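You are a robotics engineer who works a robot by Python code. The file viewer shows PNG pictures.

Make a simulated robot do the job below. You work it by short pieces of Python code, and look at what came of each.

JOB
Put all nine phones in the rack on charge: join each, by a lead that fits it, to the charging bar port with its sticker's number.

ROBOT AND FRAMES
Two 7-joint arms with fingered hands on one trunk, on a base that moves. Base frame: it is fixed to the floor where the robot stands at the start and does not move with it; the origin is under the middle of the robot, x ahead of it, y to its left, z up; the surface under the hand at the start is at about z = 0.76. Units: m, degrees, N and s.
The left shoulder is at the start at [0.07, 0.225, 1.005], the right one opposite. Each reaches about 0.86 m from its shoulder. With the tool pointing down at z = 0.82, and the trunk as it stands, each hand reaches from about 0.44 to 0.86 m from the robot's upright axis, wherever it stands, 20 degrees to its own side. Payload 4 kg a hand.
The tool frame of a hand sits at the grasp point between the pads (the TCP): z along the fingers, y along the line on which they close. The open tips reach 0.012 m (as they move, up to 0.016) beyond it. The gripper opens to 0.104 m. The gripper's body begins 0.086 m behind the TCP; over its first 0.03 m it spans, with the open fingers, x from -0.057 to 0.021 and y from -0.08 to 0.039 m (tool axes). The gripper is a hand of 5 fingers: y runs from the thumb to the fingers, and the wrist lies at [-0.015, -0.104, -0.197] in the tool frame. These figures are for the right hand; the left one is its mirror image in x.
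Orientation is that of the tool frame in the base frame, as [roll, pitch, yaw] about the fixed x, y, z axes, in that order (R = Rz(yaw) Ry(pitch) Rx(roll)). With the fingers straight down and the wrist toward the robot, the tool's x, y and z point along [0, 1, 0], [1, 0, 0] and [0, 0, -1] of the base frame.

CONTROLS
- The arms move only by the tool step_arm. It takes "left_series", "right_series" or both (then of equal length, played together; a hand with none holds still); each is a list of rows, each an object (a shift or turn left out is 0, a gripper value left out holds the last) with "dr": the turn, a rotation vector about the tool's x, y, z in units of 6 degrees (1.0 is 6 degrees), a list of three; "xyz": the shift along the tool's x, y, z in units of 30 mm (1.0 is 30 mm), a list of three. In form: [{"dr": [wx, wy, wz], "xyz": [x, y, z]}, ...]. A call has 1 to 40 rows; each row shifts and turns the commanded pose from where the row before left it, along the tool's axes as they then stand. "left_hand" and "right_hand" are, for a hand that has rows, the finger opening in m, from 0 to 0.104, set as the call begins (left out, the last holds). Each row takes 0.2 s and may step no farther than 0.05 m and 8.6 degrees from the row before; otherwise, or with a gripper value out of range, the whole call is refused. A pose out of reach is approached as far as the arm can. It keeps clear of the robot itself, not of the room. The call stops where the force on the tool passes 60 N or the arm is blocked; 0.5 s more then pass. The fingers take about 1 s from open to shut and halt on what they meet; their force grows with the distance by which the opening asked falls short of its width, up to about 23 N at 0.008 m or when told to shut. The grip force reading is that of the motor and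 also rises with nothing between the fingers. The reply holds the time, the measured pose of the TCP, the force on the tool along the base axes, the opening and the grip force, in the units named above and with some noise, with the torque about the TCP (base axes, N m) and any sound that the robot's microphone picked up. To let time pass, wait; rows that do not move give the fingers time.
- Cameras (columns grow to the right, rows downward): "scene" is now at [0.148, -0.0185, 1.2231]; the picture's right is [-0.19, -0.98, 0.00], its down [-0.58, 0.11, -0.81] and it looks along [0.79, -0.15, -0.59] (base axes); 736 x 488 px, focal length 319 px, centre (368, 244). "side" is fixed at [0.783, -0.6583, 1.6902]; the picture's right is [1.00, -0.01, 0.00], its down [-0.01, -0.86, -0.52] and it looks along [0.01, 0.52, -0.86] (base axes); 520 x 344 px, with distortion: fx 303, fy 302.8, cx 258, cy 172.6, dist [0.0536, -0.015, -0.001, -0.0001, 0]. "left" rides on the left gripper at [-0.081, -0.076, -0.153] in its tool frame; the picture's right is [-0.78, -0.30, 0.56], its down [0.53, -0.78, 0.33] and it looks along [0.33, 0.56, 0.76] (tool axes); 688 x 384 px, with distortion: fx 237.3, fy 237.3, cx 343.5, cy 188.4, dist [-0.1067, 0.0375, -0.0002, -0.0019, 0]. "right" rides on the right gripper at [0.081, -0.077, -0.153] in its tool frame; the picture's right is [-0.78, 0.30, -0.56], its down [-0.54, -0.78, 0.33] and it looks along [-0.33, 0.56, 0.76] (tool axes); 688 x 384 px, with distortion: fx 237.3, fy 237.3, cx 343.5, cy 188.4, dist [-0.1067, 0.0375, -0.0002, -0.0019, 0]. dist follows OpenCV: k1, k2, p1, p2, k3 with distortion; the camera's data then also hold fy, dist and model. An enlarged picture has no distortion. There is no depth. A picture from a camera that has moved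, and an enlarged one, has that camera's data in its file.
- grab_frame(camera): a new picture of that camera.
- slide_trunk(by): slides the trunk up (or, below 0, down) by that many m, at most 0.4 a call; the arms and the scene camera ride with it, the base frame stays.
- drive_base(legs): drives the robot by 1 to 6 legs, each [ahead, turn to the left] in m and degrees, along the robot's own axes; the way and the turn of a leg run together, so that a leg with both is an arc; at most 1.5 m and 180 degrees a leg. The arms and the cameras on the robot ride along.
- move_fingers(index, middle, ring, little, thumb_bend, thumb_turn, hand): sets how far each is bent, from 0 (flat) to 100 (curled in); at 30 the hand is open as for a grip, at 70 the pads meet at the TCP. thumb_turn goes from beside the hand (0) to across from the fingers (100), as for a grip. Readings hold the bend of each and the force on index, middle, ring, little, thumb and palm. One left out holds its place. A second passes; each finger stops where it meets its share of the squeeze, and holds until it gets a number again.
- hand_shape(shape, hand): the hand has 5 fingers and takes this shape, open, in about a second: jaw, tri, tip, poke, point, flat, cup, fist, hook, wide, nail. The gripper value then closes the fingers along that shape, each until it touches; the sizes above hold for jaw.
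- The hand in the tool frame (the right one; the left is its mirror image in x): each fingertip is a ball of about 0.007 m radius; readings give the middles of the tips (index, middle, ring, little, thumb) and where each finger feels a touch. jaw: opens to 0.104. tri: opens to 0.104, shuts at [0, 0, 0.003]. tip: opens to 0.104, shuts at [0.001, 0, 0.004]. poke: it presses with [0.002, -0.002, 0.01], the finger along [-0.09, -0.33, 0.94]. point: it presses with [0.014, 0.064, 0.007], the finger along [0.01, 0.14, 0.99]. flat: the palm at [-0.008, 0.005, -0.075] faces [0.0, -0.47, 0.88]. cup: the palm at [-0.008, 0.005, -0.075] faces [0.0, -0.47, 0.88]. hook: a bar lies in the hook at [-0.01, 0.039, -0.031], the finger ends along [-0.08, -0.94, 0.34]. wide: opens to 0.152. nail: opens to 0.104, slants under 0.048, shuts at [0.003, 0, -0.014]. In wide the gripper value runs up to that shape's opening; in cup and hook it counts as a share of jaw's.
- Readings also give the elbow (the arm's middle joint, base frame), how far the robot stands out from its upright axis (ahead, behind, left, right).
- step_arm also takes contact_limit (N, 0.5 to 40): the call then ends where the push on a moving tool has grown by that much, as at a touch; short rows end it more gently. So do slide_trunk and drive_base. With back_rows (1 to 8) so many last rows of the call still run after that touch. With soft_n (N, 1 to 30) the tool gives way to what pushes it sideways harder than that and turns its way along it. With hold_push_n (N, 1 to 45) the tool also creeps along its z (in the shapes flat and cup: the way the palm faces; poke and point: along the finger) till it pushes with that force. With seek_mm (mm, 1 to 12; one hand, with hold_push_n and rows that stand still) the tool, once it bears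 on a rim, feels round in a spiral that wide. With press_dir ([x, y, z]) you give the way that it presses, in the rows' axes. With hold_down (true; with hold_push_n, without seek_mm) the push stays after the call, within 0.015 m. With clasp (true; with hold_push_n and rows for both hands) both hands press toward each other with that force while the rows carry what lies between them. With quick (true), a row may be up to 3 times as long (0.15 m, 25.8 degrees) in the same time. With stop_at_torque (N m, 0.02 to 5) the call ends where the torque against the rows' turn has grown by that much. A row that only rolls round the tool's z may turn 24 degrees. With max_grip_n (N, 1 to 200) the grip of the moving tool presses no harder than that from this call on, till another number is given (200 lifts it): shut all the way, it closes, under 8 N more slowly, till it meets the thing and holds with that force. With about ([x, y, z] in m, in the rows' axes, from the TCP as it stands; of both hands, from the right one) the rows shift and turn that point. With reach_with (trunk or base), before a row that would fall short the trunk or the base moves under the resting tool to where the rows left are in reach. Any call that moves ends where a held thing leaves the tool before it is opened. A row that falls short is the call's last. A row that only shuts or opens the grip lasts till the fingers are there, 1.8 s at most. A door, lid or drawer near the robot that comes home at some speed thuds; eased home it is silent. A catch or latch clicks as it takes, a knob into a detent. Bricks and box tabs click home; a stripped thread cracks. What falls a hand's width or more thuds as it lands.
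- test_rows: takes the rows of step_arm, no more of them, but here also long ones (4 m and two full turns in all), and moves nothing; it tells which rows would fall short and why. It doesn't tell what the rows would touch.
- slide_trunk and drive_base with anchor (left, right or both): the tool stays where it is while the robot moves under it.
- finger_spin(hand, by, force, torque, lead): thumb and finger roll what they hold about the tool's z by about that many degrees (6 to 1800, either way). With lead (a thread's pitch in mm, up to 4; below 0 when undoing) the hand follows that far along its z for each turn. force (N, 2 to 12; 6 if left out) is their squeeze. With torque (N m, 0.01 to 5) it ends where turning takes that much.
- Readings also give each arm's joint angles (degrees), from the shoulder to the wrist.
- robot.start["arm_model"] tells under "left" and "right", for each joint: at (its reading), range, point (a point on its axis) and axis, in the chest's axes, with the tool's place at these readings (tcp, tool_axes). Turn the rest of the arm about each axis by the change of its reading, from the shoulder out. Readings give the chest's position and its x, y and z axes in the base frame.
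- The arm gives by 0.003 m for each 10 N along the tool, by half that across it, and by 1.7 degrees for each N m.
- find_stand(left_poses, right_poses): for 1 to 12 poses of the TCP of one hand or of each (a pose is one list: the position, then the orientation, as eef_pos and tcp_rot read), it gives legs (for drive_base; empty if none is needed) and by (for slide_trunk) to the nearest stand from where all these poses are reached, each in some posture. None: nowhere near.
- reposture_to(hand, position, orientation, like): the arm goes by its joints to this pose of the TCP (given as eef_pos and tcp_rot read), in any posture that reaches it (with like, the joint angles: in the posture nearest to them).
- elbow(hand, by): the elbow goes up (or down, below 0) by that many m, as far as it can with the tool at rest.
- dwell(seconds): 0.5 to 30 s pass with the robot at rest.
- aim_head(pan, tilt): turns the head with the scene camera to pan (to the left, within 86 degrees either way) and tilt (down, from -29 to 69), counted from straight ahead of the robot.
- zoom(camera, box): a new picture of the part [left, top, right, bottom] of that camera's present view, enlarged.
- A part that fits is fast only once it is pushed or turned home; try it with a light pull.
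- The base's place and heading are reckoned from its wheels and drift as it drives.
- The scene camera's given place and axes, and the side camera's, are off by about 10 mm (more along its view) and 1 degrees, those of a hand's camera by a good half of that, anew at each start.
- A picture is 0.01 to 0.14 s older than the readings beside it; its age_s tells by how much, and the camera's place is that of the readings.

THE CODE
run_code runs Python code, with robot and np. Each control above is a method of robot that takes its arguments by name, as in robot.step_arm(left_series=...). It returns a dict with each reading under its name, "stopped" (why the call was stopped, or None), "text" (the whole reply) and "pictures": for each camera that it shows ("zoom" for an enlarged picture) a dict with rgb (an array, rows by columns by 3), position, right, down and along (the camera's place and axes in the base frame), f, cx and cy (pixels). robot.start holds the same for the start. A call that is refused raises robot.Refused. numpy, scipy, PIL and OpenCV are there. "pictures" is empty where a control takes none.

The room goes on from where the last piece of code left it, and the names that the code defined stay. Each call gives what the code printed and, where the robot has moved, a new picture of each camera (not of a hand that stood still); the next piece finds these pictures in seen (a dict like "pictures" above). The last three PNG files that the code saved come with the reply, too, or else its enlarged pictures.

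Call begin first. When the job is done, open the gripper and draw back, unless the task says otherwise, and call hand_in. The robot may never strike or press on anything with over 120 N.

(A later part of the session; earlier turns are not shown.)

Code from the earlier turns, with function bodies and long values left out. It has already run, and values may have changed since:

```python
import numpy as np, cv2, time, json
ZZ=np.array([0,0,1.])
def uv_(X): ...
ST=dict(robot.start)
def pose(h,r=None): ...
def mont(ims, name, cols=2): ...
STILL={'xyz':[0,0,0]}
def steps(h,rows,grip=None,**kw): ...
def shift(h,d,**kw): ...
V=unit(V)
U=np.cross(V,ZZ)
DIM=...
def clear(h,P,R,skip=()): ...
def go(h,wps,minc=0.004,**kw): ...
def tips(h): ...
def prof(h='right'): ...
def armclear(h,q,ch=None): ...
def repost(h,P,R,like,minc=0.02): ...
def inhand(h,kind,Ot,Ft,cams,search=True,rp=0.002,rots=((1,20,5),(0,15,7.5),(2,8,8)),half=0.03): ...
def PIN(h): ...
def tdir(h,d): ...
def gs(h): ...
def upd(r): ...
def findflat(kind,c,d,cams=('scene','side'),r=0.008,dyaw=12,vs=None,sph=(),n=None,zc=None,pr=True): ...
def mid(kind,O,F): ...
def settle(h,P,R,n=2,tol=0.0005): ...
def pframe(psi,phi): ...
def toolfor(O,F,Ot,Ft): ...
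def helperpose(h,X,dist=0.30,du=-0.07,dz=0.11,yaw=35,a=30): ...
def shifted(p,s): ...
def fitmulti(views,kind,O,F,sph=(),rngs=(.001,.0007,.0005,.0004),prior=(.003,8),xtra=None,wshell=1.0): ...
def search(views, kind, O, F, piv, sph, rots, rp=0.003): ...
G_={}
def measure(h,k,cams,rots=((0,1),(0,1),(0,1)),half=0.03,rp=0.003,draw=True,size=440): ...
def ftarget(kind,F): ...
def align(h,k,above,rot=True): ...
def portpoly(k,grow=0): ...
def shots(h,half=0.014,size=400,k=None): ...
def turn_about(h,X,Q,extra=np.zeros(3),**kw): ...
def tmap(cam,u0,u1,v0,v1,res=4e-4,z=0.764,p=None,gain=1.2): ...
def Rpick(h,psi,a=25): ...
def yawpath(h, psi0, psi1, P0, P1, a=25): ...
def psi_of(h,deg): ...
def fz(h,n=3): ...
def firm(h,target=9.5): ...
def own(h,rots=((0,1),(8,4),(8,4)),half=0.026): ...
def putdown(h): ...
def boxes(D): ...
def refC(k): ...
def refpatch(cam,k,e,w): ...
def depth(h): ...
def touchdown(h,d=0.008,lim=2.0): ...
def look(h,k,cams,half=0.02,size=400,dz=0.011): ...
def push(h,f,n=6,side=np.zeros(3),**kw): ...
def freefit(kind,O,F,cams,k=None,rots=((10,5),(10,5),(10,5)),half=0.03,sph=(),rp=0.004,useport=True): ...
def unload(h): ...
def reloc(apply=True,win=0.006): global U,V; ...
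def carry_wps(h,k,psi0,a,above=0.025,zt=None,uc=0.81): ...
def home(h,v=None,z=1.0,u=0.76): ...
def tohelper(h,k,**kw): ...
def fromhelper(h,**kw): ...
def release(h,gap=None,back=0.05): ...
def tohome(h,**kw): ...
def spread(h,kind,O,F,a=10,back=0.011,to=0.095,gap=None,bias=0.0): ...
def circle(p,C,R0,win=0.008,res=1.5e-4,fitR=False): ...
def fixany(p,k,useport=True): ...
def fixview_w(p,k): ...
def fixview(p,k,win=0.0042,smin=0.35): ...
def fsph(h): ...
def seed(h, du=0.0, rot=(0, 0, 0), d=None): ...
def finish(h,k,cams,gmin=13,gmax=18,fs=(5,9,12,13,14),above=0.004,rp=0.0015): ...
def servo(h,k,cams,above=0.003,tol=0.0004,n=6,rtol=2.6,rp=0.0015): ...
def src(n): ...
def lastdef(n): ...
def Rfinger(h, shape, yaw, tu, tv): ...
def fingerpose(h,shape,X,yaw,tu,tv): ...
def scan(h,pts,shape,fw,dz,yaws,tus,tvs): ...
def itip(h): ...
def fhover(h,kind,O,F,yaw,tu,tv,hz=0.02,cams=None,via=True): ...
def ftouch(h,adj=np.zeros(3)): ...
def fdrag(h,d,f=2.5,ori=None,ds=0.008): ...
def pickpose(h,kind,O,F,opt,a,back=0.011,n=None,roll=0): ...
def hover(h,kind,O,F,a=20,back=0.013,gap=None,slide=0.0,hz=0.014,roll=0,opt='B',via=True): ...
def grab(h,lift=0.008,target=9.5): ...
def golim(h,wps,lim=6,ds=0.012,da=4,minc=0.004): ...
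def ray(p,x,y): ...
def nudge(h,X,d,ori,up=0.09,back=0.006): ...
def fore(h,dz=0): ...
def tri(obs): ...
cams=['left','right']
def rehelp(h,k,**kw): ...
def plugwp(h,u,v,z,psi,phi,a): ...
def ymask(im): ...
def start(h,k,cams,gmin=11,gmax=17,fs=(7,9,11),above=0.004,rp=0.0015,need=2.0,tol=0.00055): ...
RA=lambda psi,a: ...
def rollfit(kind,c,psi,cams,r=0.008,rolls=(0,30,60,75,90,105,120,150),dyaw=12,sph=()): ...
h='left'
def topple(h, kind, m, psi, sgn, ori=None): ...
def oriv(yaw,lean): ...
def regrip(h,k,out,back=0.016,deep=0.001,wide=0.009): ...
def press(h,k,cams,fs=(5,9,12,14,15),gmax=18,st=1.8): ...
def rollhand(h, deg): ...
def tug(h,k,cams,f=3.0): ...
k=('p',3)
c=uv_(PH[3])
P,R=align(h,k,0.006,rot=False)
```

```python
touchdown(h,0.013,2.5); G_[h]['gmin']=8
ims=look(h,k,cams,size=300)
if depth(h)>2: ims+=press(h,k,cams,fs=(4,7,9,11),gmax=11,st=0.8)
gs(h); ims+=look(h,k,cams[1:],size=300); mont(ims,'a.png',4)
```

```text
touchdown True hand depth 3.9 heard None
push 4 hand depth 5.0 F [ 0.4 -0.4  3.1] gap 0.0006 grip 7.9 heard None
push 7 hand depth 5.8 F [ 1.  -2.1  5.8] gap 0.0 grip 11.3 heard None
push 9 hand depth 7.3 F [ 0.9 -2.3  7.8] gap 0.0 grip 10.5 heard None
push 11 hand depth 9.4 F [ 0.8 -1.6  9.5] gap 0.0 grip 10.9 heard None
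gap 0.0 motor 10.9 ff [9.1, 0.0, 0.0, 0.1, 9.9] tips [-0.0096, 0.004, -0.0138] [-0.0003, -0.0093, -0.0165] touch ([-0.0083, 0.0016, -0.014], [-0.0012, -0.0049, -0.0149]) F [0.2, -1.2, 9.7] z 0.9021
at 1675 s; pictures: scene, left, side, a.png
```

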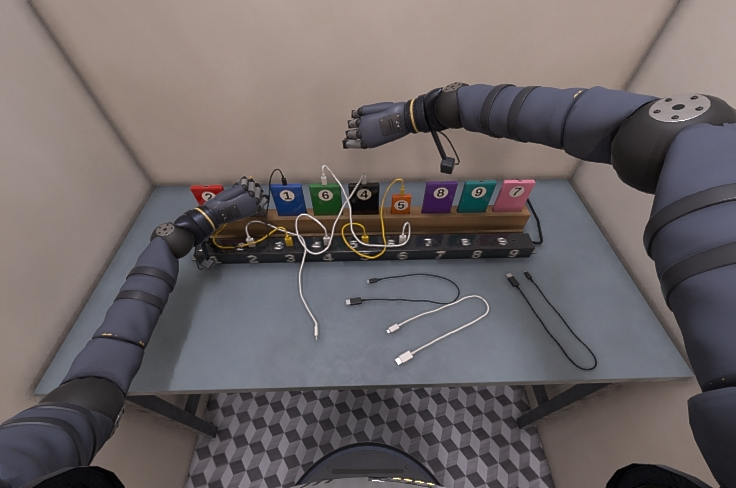

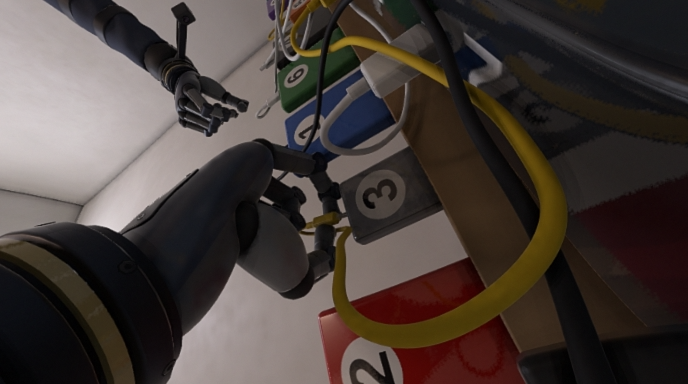

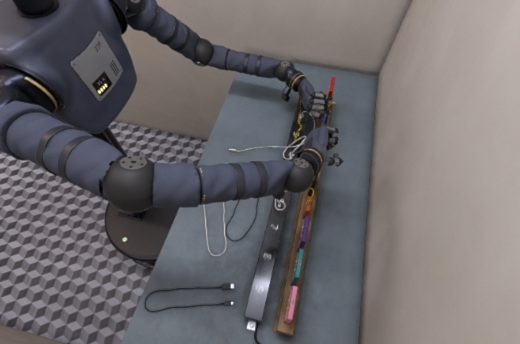

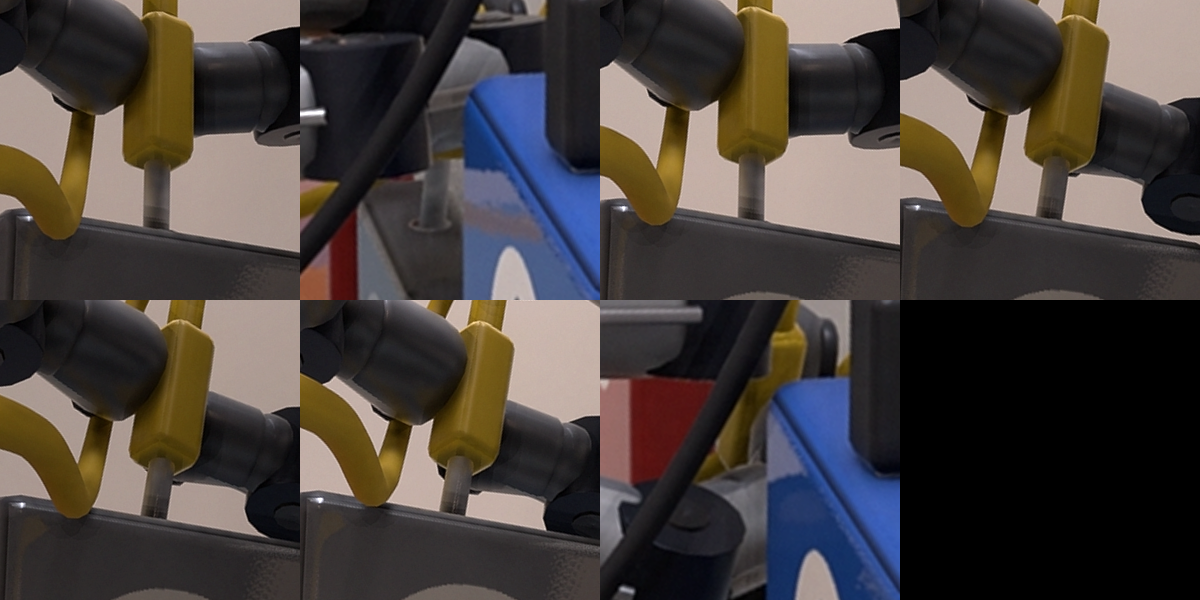

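```python
code='''
def press2(h,k,cams,fs=(5,7,9,11,12),ratio=0.85,gmin=6,gmax=12,th=0.0003):
    g=G_[h]; ims=[]; side=np.zeros(3); g['snap']=False; TH=V*(1 if h=='left' else -1); sx=-1 if h=='left' else 1
    for f in fs:
        r=push(h,f,n=7,side=side,grip=0.0,max_grip_n=float(min(gmax,max(gmin,f*ratio))))
        F=np.array(r[h+'_mean force']); fu=F@U; side=U*np.clip(fu*0.0005,-0.001,0.001) if abs(fu)>0.7 else np.zeros(3)
        if F@TH>-2: side=side+TH*th
        t=np.array(r[h+'_fingertips']); ix=t[0,0]*sx; print('   index x',round(ix*1000,1),'thumb x',round(t[4,0]*sx*1000,1))
        ims+=look(h,k,cams[:1],size=300)
        if r.get('heard')=='snap': g['snap']=True; break
        if ix>0.008: print('BUCKLED'); break
        if depth(h)>DIM[g['kind']]['ls']*1000+7: print('SLIPPING'); break
    return ims
'''
open('lib43.py','a').write(code); exec(code)
shift(h,V*0.001); unload(h); steps(h,[STILL]*4,grip=DIM['R']['W']+0.008); ims=look(h,k,[h],size=300)
rollhand(h,10); print(clear(h,pose(h)[0]-ZZ*0.008,pose(h)[1]))
ims+=regrip(h,k,0.0078,back=0.0145,deep=0.0,wide=0.008)[1:]
mont(ims,'a.png',4)
```

```text
unloaded [ 0.3 -1.6  3. ]
thumb-index dz mm -6.0
(0.0105, 'pip_i', 'ph1')
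unloaded [0.1 0.1 1. ]
regrip ('stk', 1.0, [0.4, 0.2, -1.2]) [-2.5  3.9 -0.3]
regrip ('stk', 1.0, [0.8, 1.2, -0.7]) [-2.9 -1.8 -0.8]
gap 0.003 motor 6.1 ff [5.2, 0.0, 0.1, 0.1, 5.5] tips [-0.0032, 0.007, -0.0125] [-0.002, -0.0121, -0.0151] touch ([-0.0028, 0.0018, -0.0142], [-0.0039, -0.0068, -0.0141]) F [-0.1, 0.3, 1.0] z 0.9048
at 1691 s; pictures: scene, left, side, a.png
```

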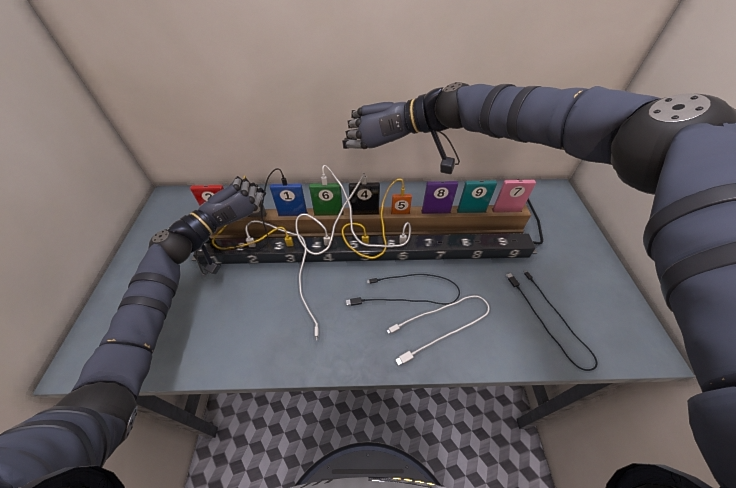

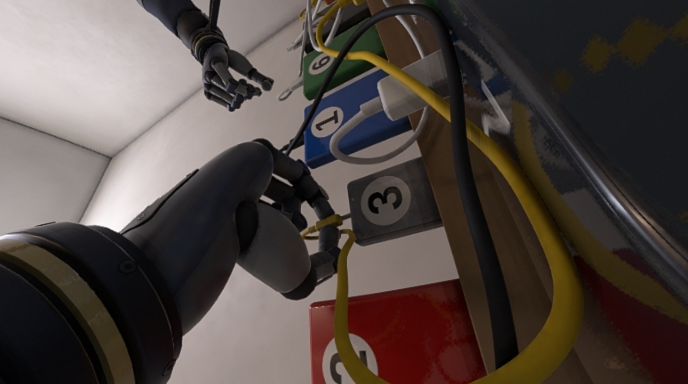

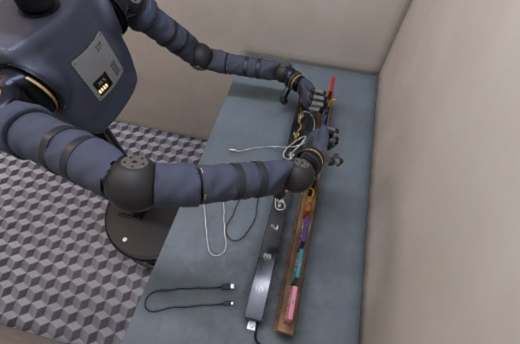

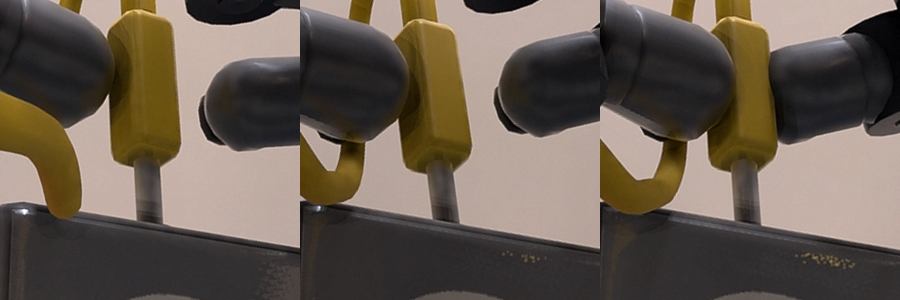

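```python
for n in ['press2','press','release','regrip','start','measure','look','clear','depth','push','hover','grab','carry_wps','plugwp','tohelper','fromhelper','rehelp']:
    try:
        lastdef(n)
    except Exception as e:
        print(n,e)
    print('-----')
```

```text
-----
-----
-----
-----
-----
-----
-----
-----
-----
-----
-----
-----
-----
-----
-----
-----
-----
at 1691 s; pictures: none, as the robot has not moved
```

```python
for n in ['press2','press','release','regrip','start','measure','look','clear','depth','push','hover','grab','carry_wps','plugwp','tohelper','fromhelper','rehelp']:
    try:
        print(lastdef(n))
    except Exception as e:
        print(n,e)
    print('-----')
```

```text
None
-----
('lib27.py', "def press(h,k,cams,fs=(5,9,12,14,15),gmax=18):\n    g=G_[h]; ims=[]; gap0=ST[h+'_finger_gap']; side=np.zeros(3); ls=DIM[g['kind']]['ls']*1000\n    for f in fs:\n        r=push(h,f,n=7,side=side,grip=0.0,max_grip_n=float(min(gmax,max(g.get('gmin',13),f*1.9))))\n        F=np.array(r[h+'_mean force']); F[2]=0; side=F*0.0004 if np.linalg.norm(F)>0.7 else np.zeros(3)\n        if np.linalg.norm(side)>0.001: side*=0.001/np.linalg.norm(side)\n        ims+=look(h,k,cams[:1],size=300)\n        if r.get('heard')=='snap': g['snap']=True; break\n        if r[h+'_finger_gap']<gap0-0.0018 or depth(h)>ls+9: print('SLIPPING'); break\n    return ims\n")
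-----
('lib27.py', "def release(h,gap=None,back=0.05):\n    g=G_[h]; unload(h); steps(h,[STILL]*4,grip=gap or DIM[g['kind']]['W']+0.014)\n    shift(h,ZZ*0.004); shift(h,-U*back+ZZ*0.02,ds=0.01); shift(h,-U*0.03+ZZ*0.05,ds=0.02)\n")
-----
('lib37.py', "def regrip(h,k,out,back=0.016,deep=0.001):\n    g=G_[h]; C=feat(k)[0]; D=DIM[g['kind']]\n    unload(h); steps(h,[STILL]*4,grip=D['W']+0.009)\n    for it in range(2):\n        p=ZP(h,C+ZZ*0.01,0.03); q=fixany(p,k,useport=False); off=q['position']-p['position']\n        t=tips(h)[[0,4]].mean(0)+off; tg=C+ZZ*(out+back)-U*deep; print('regrip',q['fx'],np.round(uv_(tg-t)*1000,1))\n        if it==0 or np.linalg.norm(tg-t)>0.0012: shift(h,(tg-t)*(1 if it==0 else 0.6),ds=0.003); steps(h,[STILL])\n    ims=look(h,k,[h],size=300)\n    steps(h,[STILL]*5,grip=0.0,max_grip_n=6); gs(h); g['z0']=pose(h)[0][2]+(D['ls']-out)\n    return ims+look(h,k,[h],size=300)\n\n")
-----
None
-----
('lib22.py', "def measure(h,k,cams,rots=((0,1),(0,1),(0,1)),half=0.03,rp=0.003,draw=True,size=400,useport=True):\n    g=G_[h]; kind=g['kind']; P,R=pose(h); off=g.get('off',np.zeros(3)); O=P+R@g['Ot']+off; F=R@g['Ft']; sph=[(c+off,r) for c,r in fsph(h)]\n    C=feat(k)[0] if k else O; tip=O+F[:,0]*DIM[kind]['ls']; ctr=(O-F[:,0]*DIM[kind]['L']+C)/2 if k else O-F[:,0]*0.006\n    half=max(half,np.linalg.norm(ctr-C)+0.012)\n    v0=views_of(ctr,cams,half); vs=[fixany(p,k,useport) if k else p for p in v0]\n    for p,q in zip(v0,vs):\n        if q.get('sig',1)<0.00015: LASTE[(k,p['cam'])]=(p['position'],q['position']-p['position'])\n    O,F=search(vs,kind,O,F,P+R@PIN(h)+off,sph,rots,rp)\n    O,F,vs,q,S=fitmulti(vs,kind,O,F,sph)\n    own=[p for p in vs if p['cam']==h]\n    if own:\n        raw=cor(own[0],h); off=own[0]['position']-raw['position']\n    g.update(off=off,Ot=R.T@(O-off-P),Ft=R.T@F,O=O,F=F,vs=vs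,P=P,R=R)\n    tip=O+F[:,0]*DIM[kind]['ls']; w=Rot.from_matrix(F@ftarget(kind,F).T).as_rotvec()\n    print('tip-port mm',np.round(uv_(tip-C)*1000,2),'rot uvz',np.round(np.degrees(uv_(w)),1),q,[p.get('fx') for p in vs],'S',np.round(S*1000,1).tolist(),'pinch',np.round(g['Ft'].T@(PIN(h)-g['Ot'])*1000,1))\n    if draw:\n        pts=[]\n        if k: a,b=OUT[feat(k)[1]]; pts=[C+V*a/2*i+U*b/2*j for i in(-1,1) for j in(-1,1)]\n        g['ims']=[overlay(p,kind,O,F,half*0.85,size,sph=sph,pts=pts,C=ctr,gain=1.5) for p in vs]\n    return tip-C,w\n\n")
-----
('lib23.py', "def look(h,k,cams,half=0.02,size=400,dz=0.011):\n    C=feat(k)[0]+ZZ*dz; return [np.clip(crop(p,C,half,size)['rgb']*1.4,0,255).astype(np.uint8) for p in views_of(C,cams,half*1.5)]\n\n")
-----
('lib10.py', 'def clear(h,P,R,skip=()):\n    best=(9,None,None)\n    for k,(c,r) in HS.items():\n        X=uv_(P+R@mx(h,c))\n        for b,(lo,hi) in BOX.items():\n            if b in skip: continue\n            q=np.maximum(np.array(lo)-X,X-np.array(hi)); d=np.linalg.norm(np.maximum(q,0))+min(q.max(),0)-r\n            if d<best[0]: best=(round(float(d),4),k,b)\n    return best\n')
-----
('lib23.py', "def depth(h): return (G_[h]['z0']-pose(h)[0][2])*1000\n")
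-----
('lib24.py', "def push(h,f,n=6,side=np.zeros(3),**kw):\n    P0,R0=pose(h); rows=(mkrows(P0,R0,P0+side,R0,n=1) if np.linalg.norm(side)>0 else [])+[STILL]*n\n    r=steps(h,rows,hold_push_n=f,press_dir=tdir(h,-ZZ),**kw)\n    print('push',f,'hand depth',round(depth(h),1),'F',np.round(uv_(r.get(h+'_mean force',[0,0,0])),1),'gap',r[h+'_finger_gap'],'grip',r[h+'_grip_force'],'heard',r.get('heard'))\n    if r['stopped']: raise RuntimeError('push stopped')\n    return r\n\n")
-----
('lib20.py', "def hover(h,kind,O,F,a=20,back=0.013,gap=None,slide=0.0,hz=0.014):\n    D=DIM[kind]; gap=gap or D['W']+0.010\n    if ST[h+'_shape']!='nail': call('hand_shape',shape='nail',hand=h)\n    steps(h,[STILL]*3,grip=gap)\n    P,R=pickpose(h,kind,O,F,'B',a,back-slide); P0,R0=pose(h)\n    go(h,[(P+ZZ*max(0.07,min(0.12,P0[2]-P[2])),R),(P+ZZ*hz,R)],minc=0.002)\n    O,F,vs=findflat(kind,mid(kind,O,F),F[:,0],cams=[h],r=0.004,dyaw=8,sph=fsph(h))\n    G_[h]=dict(kind=kind,Ow=O,Fw=F,a=a,back=back,slide=slide)\n    return [overlay(vs[0],kind,O,F,0.035,400,pts=tips(h)[[0,4]])]\n")
-----
('lib20.py', "def grab(h,lift=0.008,force=23):\n    g=G_[h]; kind=g['kind']; O,F=g['Ow'],g['Fw']\n    P,R=pickpose(h,kind,O,F,'B',g['a'],g['back']-g['slide']); settle(h,P+ZZ*0.008,R)\n    a={h+'_series':mkrows(P+ZZ*0.008,R,P-ZZ*0.006,R,0.002,ease=False)}; r=call('step_arm',contact_limit=2.5,**a)\n    zt=tips(h)[[0,4],2]; print('touch',bool(r['stopped']),'tip z',zt,r[h+'_finger forces'])\n    if zt.mean()>0.7715 or max(r[h+'_finger forces'][1:4])>0.6: print('LANDED HIGH'); return [crop(ZP(h,O,0.035),O,0.035,400)['rgb']]\n    if g['slide']:\n        shift(h,ZZ*0.0007); shift(h,-F[:,0]*g['slide'],ds=0.004); gs(h)\n    ims=[crop(ZP(h,O,0.035),O,0.035,400)['rgb']]\n    r=steps(h,[STILL]*7,grip=0.0,max_grip_n=5,hold_push_n=3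,press_dir=tdir(h,-ZZ)); gs(h)\n    P0,R0=pose(h); g.update(Ot=R0.T@(O-P0),Ft=R0.T@F,off=np.zeros(3)); g['Ot'][1]=np.array(ST[h+'_fingertips'])[[0,4],1].mean()\n    shift(h,ZZ*lift,ds=0.004); gs(h)\n    return ims+firm(h)\n")
-----
('lib27.py', "def carry_wps(h,k,psi0,a,above=0.025,zt=None,uc=0.81):\n    g=G_[h]; C=feat(k)[0]; P,R=pose(h); O=uv_(P+R@g['Ot']); c=uv_(C); s=1 if h=='right' else -1\n    Ftn=toolR(h,'B',U,ZZ,a).T@frame(U,ZZ); ls=DIM[g['kind']]['ls']\n    zt=zt or max(c[2]+0.07,0.87); end=s*180\n    tf=lambda u,v,z,psi,phi: toolfor(W(u,v,z),pframe(psi,phi),g['Ot'],Ftn)\n    wps=[tf(O[0],O[1],0.83,psi0,0)]; um=min(uc,(O[0]+uc)/2+0.02)\n    n=2 if abs(end-psi0)>100 else 1\n    for i in range(1,n+1):\n        t=i/(n+1); wps.append(tf(O[0]+(um-O[0])*min(1,t*1.5),O[1]+(c[1]-O[1])*t,0.83+(zt-0.83)*min(1,t*2),psi0+(end-psi0)*t,90*t*t*1.2))\n    wps.append(tf(c[0]-0.055,c[1],zt-0.01,end,90)); wps.append(tf(c[0],c[1],c[2]+above+ls,end,90))\n    return wps\n")
-----
None
-----
('lib27.py', "def tohelper(h,k,**kw):\n    C=feat(k)[0]; d=dict(du=-0.05,dz=0.11,yaw=33) if k[0]=='b' else dict(du=-0.045,dz=0.075 if C[2]>0.9 else 0.10,yaw=30); d.update(kw)\n    Ph,Rh=helperpose(h,C,**d); s=1 if h=='right' else -1; P,R=pose(h); wps=[]\n    pre=uv_(Ph); pre=W(min(pre[0],0.88),pre[1]-s*0.04,max(pre[2],1.0)+0.02)\n    if ang(R,Rh)>70: wps+=[((P+pre)/2+ZZ*0.02,Rpick(h,s*135,0)),(pre,RB[h])]\n    go(h,wps+[(Ph+ZZ*0.04-V*s*0.02,Rh),(Ph,Rh)],minc=0.008); print('helper',uv_(Ph))\n")
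-----
('lib27.py', "def fromhelper(h,**kw):\n    s=1 if h=='right' else -1; P,R=pose(h); p=uv_(P); Pe,Re=home(h,**kw); z=max(p[2]+0.05,1.03)\n    go(h,[(W(p[0]-0.02,p[1]-s*0.02,z),R),(W(0.86,(p[1]+uv_(Pe)[1])/2,z),RB[h]),(Pe+ZZ*0.02+U*0.03,Rpick(h,s*135,0)),(Pe,Re)])\n")
-----
None
-----
at 1691 s; pictures: none, as the robot has not moved
```

```python
import inspect,glob,re,os
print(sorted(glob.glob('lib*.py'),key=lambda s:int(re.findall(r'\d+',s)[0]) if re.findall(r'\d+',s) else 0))
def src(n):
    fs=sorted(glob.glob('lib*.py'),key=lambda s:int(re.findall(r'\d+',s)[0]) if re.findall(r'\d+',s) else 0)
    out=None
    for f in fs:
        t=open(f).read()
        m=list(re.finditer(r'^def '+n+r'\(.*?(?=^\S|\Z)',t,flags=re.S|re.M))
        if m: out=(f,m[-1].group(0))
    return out
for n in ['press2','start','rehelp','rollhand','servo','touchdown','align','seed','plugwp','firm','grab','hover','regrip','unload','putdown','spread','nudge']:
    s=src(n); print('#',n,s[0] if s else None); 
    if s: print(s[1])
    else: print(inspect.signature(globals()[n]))
```

```text
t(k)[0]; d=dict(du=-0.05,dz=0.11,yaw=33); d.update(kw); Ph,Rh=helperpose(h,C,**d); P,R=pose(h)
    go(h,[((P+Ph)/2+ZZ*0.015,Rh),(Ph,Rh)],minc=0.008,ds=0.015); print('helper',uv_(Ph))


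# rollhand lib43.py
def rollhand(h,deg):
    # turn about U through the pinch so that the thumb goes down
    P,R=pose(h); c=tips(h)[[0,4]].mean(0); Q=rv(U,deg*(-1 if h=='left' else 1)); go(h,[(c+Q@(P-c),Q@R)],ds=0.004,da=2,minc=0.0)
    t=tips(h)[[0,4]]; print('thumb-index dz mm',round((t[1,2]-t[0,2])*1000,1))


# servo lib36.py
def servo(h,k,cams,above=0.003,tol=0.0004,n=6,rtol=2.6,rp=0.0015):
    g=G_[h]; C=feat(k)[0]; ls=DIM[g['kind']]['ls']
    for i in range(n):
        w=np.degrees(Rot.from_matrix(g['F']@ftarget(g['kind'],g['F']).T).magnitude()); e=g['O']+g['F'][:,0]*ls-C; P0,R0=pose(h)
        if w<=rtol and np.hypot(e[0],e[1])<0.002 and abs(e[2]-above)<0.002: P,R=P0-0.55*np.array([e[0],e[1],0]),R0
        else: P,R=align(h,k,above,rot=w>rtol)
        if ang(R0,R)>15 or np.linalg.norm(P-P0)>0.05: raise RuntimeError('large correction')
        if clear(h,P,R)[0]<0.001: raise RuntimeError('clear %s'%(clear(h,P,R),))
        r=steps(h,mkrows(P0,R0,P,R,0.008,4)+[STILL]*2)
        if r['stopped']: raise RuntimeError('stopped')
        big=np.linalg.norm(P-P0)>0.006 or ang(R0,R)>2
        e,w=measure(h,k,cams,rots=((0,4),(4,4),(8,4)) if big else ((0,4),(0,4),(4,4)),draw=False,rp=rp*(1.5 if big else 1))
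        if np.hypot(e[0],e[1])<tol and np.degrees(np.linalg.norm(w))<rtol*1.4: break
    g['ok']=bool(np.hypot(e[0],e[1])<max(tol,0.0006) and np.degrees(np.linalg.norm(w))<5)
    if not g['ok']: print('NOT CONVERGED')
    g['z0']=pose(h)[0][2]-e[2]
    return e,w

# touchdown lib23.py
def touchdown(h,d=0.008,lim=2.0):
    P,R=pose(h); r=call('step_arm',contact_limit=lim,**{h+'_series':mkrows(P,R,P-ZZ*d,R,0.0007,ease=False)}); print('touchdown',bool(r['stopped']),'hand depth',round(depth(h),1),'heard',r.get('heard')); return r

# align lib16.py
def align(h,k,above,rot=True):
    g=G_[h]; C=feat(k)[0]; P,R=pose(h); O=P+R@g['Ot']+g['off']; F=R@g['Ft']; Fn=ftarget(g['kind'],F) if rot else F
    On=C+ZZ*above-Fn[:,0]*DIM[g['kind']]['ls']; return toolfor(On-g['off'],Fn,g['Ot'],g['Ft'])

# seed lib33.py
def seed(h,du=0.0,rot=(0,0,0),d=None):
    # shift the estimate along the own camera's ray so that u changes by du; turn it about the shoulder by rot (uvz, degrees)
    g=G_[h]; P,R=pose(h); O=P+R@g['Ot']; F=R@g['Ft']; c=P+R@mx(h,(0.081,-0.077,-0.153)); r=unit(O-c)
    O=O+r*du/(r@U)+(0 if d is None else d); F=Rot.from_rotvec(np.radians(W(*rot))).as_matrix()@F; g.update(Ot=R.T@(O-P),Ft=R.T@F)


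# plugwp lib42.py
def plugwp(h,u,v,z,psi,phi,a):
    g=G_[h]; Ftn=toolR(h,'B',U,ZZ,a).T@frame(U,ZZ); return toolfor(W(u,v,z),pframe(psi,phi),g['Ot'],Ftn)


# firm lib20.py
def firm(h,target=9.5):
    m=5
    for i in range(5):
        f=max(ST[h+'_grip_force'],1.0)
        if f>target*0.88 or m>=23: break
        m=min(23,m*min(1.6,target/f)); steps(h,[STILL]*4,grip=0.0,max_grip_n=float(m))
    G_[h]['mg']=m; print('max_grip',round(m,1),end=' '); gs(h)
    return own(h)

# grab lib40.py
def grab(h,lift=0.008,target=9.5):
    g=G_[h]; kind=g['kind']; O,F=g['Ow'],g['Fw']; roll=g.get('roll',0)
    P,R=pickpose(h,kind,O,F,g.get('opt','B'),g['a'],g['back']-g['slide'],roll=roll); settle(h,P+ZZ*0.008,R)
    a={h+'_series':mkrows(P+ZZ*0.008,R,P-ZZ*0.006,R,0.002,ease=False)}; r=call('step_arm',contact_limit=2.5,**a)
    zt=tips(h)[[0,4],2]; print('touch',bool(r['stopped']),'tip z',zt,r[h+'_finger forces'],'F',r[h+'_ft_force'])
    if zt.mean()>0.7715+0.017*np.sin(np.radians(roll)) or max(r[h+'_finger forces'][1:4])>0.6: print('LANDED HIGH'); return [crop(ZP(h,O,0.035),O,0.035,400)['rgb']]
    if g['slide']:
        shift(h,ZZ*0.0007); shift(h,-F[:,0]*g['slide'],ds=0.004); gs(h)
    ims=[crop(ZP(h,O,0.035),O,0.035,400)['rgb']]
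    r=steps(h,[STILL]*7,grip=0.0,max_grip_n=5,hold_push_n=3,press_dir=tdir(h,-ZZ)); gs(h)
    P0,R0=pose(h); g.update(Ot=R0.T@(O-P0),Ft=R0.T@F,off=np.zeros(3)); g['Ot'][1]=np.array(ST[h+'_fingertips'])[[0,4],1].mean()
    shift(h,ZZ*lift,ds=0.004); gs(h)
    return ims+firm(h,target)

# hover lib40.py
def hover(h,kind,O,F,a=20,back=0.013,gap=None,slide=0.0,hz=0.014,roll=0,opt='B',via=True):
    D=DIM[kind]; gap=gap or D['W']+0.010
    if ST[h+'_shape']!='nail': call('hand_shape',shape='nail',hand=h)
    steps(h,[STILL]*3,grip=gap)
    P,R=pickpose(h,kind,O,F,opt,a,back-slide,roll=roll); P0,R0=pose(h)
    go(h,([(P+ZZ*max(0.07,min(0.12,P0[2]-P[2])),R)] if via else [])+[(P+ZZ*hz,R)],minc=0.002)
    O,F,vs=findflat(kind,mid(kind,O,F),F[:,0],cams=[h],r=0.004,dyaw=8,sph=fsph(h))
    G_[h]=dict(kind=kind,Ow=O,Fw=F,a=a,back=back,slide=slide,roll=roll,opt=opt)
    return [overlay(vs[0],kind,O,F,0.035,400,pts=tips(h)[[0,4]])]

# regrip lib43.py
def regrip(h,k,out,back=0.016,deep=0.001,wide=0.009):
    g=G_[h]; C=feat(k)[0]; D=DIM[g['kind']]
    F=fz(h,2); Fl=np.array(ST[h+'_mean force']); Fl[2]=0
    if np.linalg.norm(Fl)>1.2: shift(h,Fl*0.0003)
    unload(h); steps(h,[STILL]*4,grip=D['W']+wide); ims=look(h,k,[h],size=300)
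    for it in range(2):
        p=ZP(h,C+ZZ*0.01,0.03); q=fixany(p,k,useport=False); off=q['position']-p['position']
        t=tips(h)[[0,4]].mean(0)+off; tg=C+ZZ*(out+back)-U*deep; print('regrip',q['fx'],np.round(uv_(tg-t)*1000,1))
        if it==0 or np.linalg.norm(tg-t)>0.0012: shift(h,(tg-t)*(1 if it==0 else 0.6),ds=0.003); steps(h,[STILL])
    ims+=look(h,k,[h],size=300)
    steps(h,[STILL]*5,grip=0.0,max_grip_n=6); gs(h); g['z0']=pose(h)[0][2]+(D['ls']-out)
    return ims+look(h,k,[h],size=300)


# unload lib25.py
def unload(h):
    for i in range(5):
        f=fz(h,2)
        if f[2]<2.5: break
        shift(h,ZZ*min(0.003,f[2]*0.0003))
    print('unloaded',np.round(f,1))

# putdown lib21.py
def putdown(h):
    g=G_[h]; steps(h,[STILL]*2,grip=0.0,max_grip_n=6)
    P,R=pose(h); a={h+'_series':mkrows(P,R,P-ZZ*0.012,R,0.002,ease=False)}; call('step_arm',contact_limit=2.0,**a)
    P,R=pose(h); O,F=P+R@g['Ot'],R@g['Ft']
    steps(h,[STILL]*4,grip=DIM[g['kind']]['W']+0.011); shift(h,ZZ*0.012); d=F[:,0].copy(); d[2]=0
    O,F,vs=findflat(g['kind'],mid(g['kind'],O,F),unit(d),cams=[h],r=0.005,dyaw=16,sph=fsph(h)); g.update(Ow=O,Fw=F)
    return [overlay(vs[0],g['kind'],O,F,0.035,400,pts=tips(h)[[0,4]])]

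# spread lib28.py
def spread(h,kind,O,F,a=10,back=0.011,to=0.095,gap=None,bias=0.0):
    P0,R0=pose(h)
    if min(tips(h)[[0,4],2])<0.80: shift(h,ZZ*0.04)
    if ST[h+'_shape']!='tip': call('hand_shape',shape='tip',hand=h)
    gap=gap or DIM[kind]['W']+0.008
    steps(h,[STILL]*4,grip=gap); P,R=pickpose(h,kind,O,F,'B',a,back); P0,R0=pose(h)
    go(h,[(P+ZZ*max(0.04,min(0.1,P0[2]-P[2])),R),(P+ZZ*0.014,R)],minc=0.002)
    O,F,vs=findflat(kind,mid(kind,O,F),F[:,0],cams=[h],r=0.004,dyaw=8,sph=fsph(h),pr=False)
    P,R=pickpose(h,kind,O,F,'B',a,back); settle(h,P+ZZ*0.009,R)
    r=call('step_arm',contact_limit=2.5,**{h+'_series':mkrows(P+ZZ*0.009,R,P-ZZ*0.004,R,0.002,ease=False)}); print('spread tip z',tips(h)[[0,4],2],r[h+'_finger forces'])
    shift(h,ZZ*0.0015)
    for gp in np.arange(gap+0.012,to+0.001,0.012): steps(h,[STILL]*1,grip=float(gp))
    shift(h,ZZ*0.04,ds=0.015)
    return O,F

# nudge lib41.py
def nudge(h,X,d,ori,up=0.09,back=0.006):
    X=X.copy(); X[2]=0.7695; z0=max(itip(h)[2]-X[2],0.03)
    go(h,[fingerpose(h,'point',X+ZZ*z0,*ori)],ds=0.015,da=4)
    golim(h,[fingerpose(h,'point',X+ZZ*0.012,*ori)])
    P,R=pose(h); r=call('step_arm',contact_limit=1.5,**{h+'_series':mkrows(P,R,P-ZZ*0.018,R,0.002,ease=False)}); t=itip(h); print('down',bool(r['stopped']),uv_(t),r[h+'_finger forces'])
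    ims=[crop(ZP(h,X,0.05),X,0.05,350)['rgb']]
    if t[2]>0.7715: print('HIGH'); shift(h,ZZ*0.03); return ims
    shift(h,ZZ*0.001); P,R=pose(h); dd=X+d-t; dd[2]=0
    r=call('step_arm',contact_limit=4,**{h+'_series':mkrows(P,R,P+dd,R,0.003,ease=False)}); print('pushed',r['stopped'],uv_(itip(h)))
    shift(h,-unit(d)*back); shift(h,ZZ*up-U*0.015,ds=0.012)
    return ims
at 1691 s; pictures: none, as the robot has not moved
```

```python
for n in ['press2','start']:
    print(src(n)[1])
h='left';k=('p',3);cams=['left','right']
print(clear(h,*pose(h)), depth(h), G_[h]['kind'], ST['left_finger_gap'], ST['left_grip_force'])
mont(look(h,k,cams,size=450),'a.png',2)
```

```text
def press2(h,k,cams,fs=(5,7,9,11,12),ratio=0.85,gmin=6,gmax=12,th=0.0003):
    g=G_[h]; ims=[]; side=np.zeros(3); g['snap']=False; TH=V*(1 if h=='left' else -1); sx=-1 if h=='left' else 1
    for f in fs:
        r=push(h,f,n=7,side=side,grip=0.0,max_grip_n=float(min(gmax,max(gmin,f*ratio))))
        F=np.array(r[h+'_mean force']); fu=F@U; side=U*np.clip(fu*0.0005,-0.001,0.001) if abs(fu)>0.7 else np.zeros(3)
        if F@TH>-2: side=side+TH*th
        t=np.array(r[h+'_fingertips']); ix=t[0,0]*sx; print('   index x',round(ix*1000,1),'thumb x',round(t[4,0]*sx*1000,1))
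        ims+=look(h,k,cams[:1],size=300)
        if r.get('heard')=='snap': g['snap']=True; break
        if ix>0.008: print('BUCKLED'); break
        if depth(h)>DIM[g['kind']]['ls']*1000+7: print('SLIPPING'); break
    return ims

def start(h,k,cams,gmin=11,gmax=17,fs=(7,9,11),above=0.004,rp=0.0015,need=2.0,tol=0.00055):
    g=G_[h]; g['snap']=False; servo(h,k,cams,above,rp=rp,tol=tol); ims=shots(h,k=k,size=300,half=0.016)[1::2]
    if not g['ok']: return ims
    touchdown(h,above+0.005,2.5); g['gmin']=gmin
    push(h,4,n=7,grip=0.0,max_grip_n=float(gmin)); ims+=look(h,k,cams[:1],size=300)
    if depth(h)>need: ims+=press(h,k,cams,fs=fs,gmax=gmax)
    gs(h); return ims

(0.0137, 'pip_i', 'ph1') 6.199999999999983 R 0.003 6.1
at 1691 s; pictures: a.png
```

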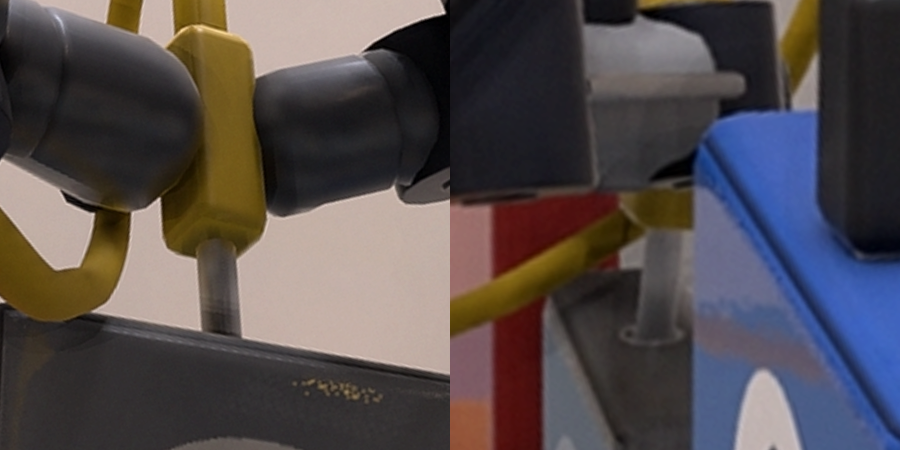

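```python
ims=press2(h,k,cams,fs=(5,7,9,11,12))
print(G_[h].get('snap'),clear(h,*pose(h)))
ims+=look(h,k,['right'],size=300)
mont(ims,'a.png',3)
```

```text
push 5 hand depth 8.6 F [0.2 0.3 3.8] gap 0.0026 grip 5.6 heard None
   index x 3.2 thumb x 1.7
push 7 hand depth 12.0 F [0.2 0.  4.9] gap 0.0026 grip 5.8 heard None
   index x 3.2 thumb x 0.6
push 9 hand depth 15.1 F [-0.4 -0.1  7. ] gap 0.0023 grip 7.2 heard None
   index x 3.2 thumb x 0.6
push 11 hand depth 20.7 F [-0.3  0.1  8.5] gap 0.0022 grip 9.6 heard None
   index x 3.2 thumb x -0.3
push 12 hand depth 21.8 F [-0.5 -0.4 10.6] gap 0.0021 grip 10.1 heard snap
   index x 3.2 thumb x -1.0
True (0.0129, 'pip_i', 'ph3')
at 1700 s; pictures: scene, left, side, a.png
```

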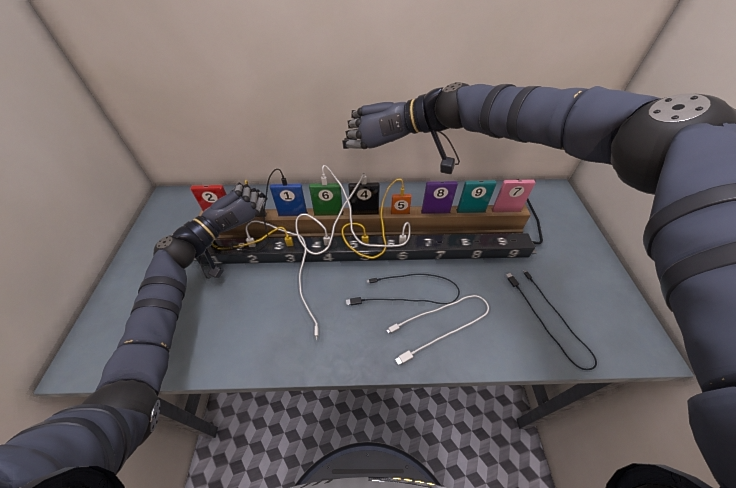

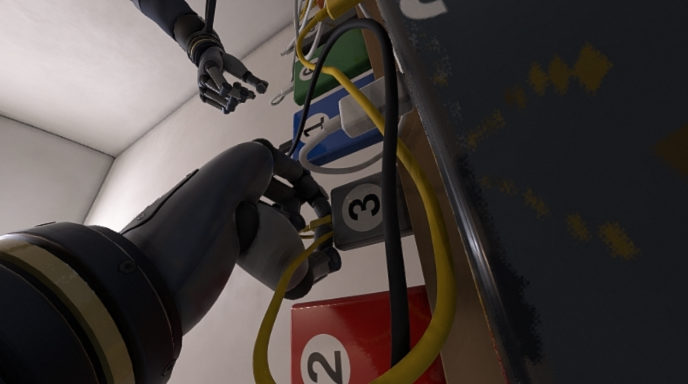

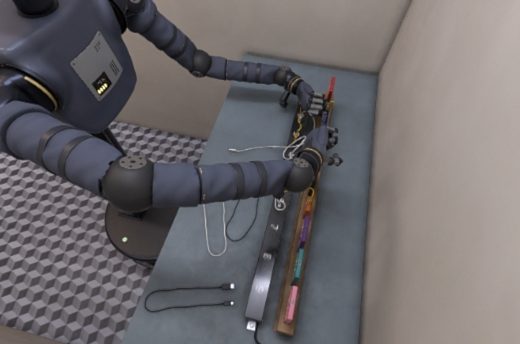

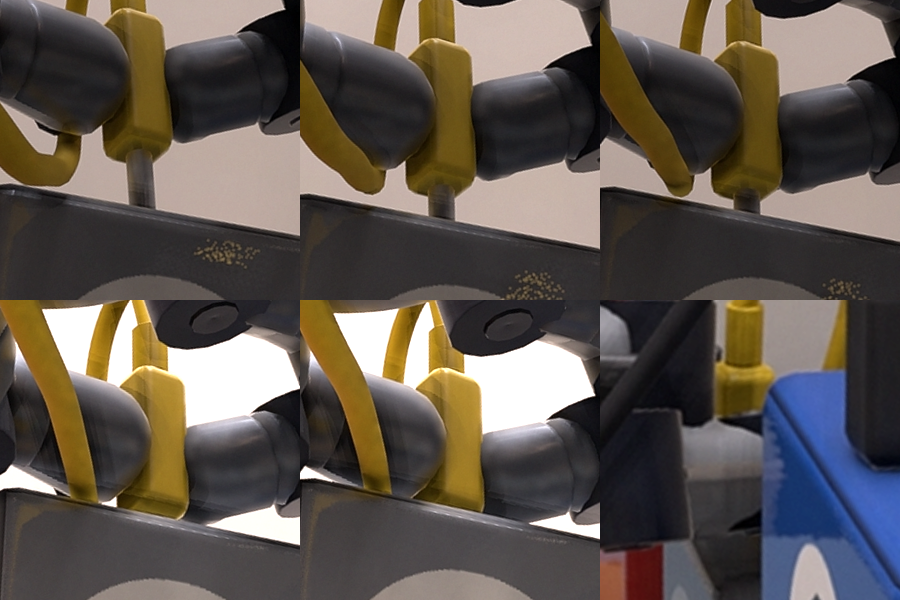

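```python
unload(h); steps(h,[STILL]*4,grip=DIM['R']['W']+0.014)
ims=look(h,k,['left'],size=400,half=0.04)
shift(h,ZZ*0.005); shift(h,-U*0.022+ZZ*0.008,ds=0.006)
ims+=look(h,k,['left','right'],size=400,half=0.04)
print(fz(h,2))
mont(ims,'a.png',3)
```

```text
unloaded [-0.4  0.1  3.3]
[-0.0123  0.0897  0.2   ]
at 1709 s; pictures: scene, left, side, a.png
```

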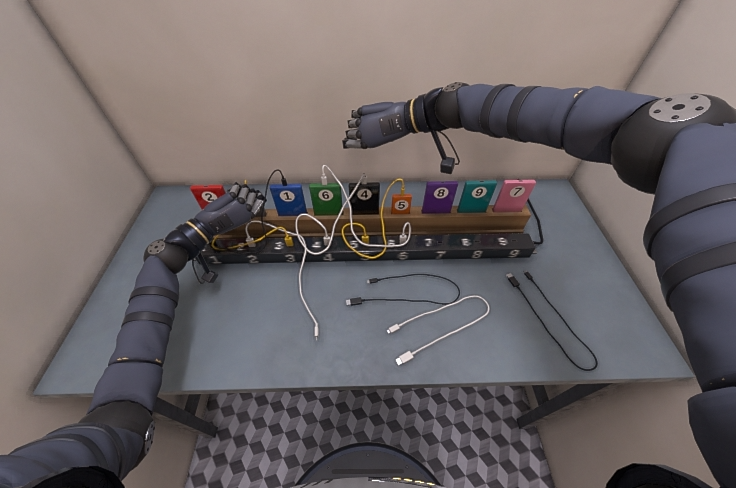

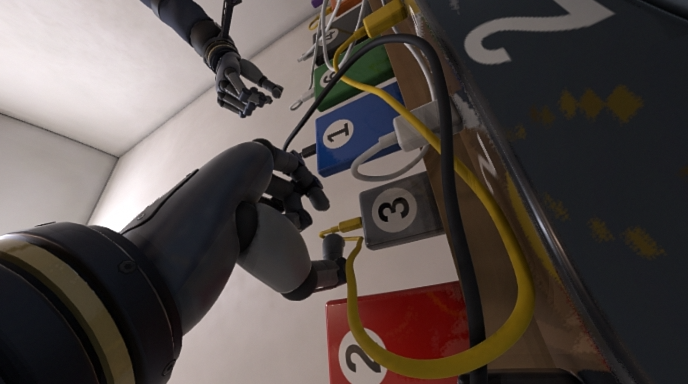

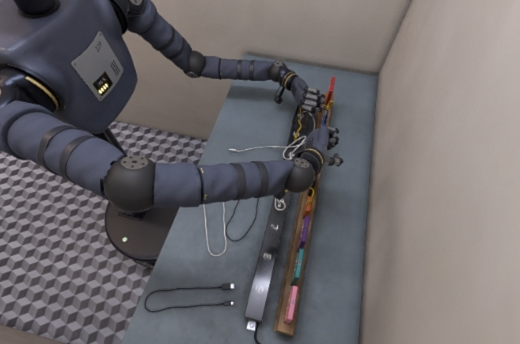

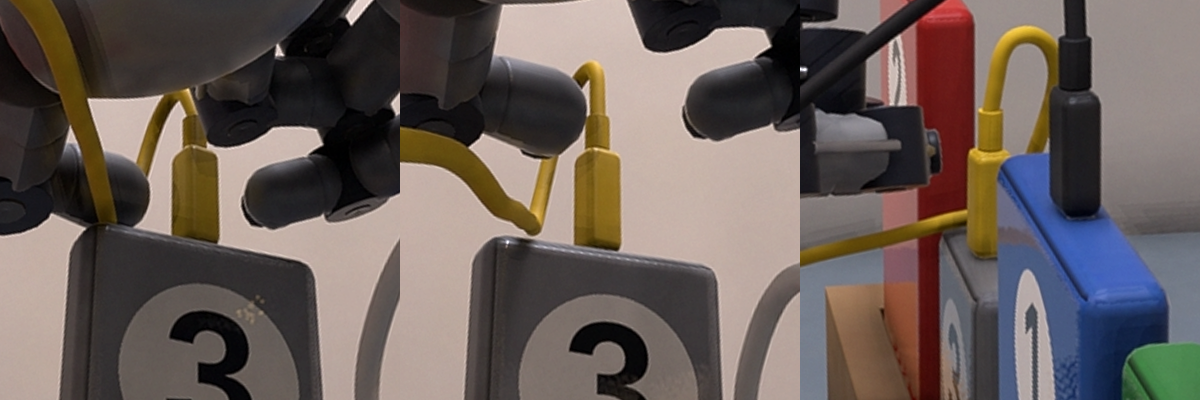

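```python
shift(h,-U*0.035+ZZ*0.02+V*0.004,ds=0.01); shift(h,-U*0.03+ZZ*0.06,ds=0.015)
print(fz(h,2)); print(uv_(pose(h)[0]))
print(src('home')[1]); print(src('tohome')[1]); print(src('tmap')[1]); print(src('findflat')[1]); print(DIM)
mont([tmap('scene',0.58,1.0,-0.45,0.5,res=0.0008)],'a.png',1)
```

```text
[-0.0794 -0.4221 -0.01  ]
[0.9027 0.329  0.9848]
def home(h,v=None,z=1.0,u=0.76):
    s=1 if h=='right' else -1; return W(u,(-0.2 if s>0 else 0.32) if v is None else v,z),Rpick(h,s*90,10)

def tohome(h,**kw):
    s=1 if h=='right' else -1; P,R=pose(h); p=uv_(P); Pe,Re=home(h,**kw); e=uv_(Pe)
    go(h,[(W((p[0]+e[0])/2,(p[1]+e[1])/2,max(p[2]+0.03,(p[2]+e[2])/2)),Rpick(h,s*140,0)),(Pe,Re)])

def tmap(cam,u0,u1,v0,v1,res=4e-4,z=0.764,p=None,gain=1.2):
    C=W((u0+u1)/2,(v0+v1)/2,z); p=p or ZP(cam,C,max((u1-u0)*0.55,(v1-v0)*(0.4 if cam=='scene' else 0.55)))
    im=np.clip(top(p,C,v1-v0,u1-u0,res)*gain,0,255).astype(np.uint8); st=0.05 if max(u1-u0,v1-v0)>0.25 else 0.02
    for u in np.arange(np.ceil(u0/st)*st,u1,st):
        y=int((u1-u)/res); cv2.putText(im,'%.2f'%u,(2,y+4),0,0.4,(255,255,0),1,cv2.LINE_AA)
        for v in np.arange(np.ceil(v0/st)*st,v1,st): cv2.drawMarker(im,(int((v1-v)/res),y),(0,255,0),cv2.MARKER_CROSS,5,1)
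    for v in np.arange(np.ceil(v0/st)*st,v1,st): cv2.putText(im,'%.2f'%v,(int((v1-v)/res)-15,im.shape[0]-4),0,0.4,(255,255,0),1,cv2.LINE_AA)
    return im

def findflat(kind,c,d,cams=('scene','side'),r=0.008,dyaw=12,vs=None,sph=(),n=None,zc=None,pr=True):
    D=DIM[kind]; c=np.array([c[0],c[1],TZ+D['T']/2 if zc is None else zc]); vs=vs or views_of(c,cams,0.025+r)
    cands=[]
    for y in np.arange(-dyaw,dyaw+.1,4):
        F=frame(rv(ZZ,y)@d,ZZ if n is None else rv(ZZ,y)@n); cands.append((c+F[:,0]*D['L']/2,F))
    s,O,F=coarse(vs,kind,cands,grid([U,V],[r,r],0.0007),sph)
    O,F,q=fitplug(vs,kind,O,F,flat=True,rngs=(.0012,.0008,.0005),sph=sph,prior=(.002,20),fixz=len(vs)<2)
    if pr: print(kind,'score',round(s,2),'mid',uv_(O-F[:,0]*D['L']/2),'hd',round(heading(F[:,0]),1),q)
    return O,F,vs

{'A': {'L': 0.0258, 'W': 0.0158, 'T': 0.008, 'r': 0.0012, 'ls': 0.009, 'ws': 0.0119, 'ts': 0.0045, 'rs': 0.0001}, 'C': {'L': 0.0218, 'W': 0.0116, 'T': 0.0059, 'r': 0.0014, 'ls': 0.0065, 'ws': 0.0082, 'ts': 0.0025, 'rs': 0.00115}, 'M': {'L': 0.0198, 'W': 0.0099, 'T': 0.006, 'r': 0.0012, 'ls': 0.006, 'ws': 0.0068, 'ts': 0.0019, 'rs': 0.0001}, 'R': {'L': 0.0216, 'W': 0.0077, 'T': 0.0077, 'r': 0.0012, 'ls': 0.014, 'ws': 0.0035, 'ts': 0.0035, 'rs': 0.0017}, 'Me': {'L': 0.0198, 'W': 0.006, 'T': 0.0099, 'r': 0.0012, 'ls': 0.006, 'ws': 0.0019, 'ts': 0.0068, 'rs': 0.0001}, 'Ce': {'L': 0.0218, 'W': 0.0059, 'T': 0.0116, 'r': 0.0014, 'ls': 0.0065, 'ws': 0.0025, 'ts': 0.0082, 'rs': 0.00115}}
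at 1712 s; pictures: scene, left, side, a.png
```

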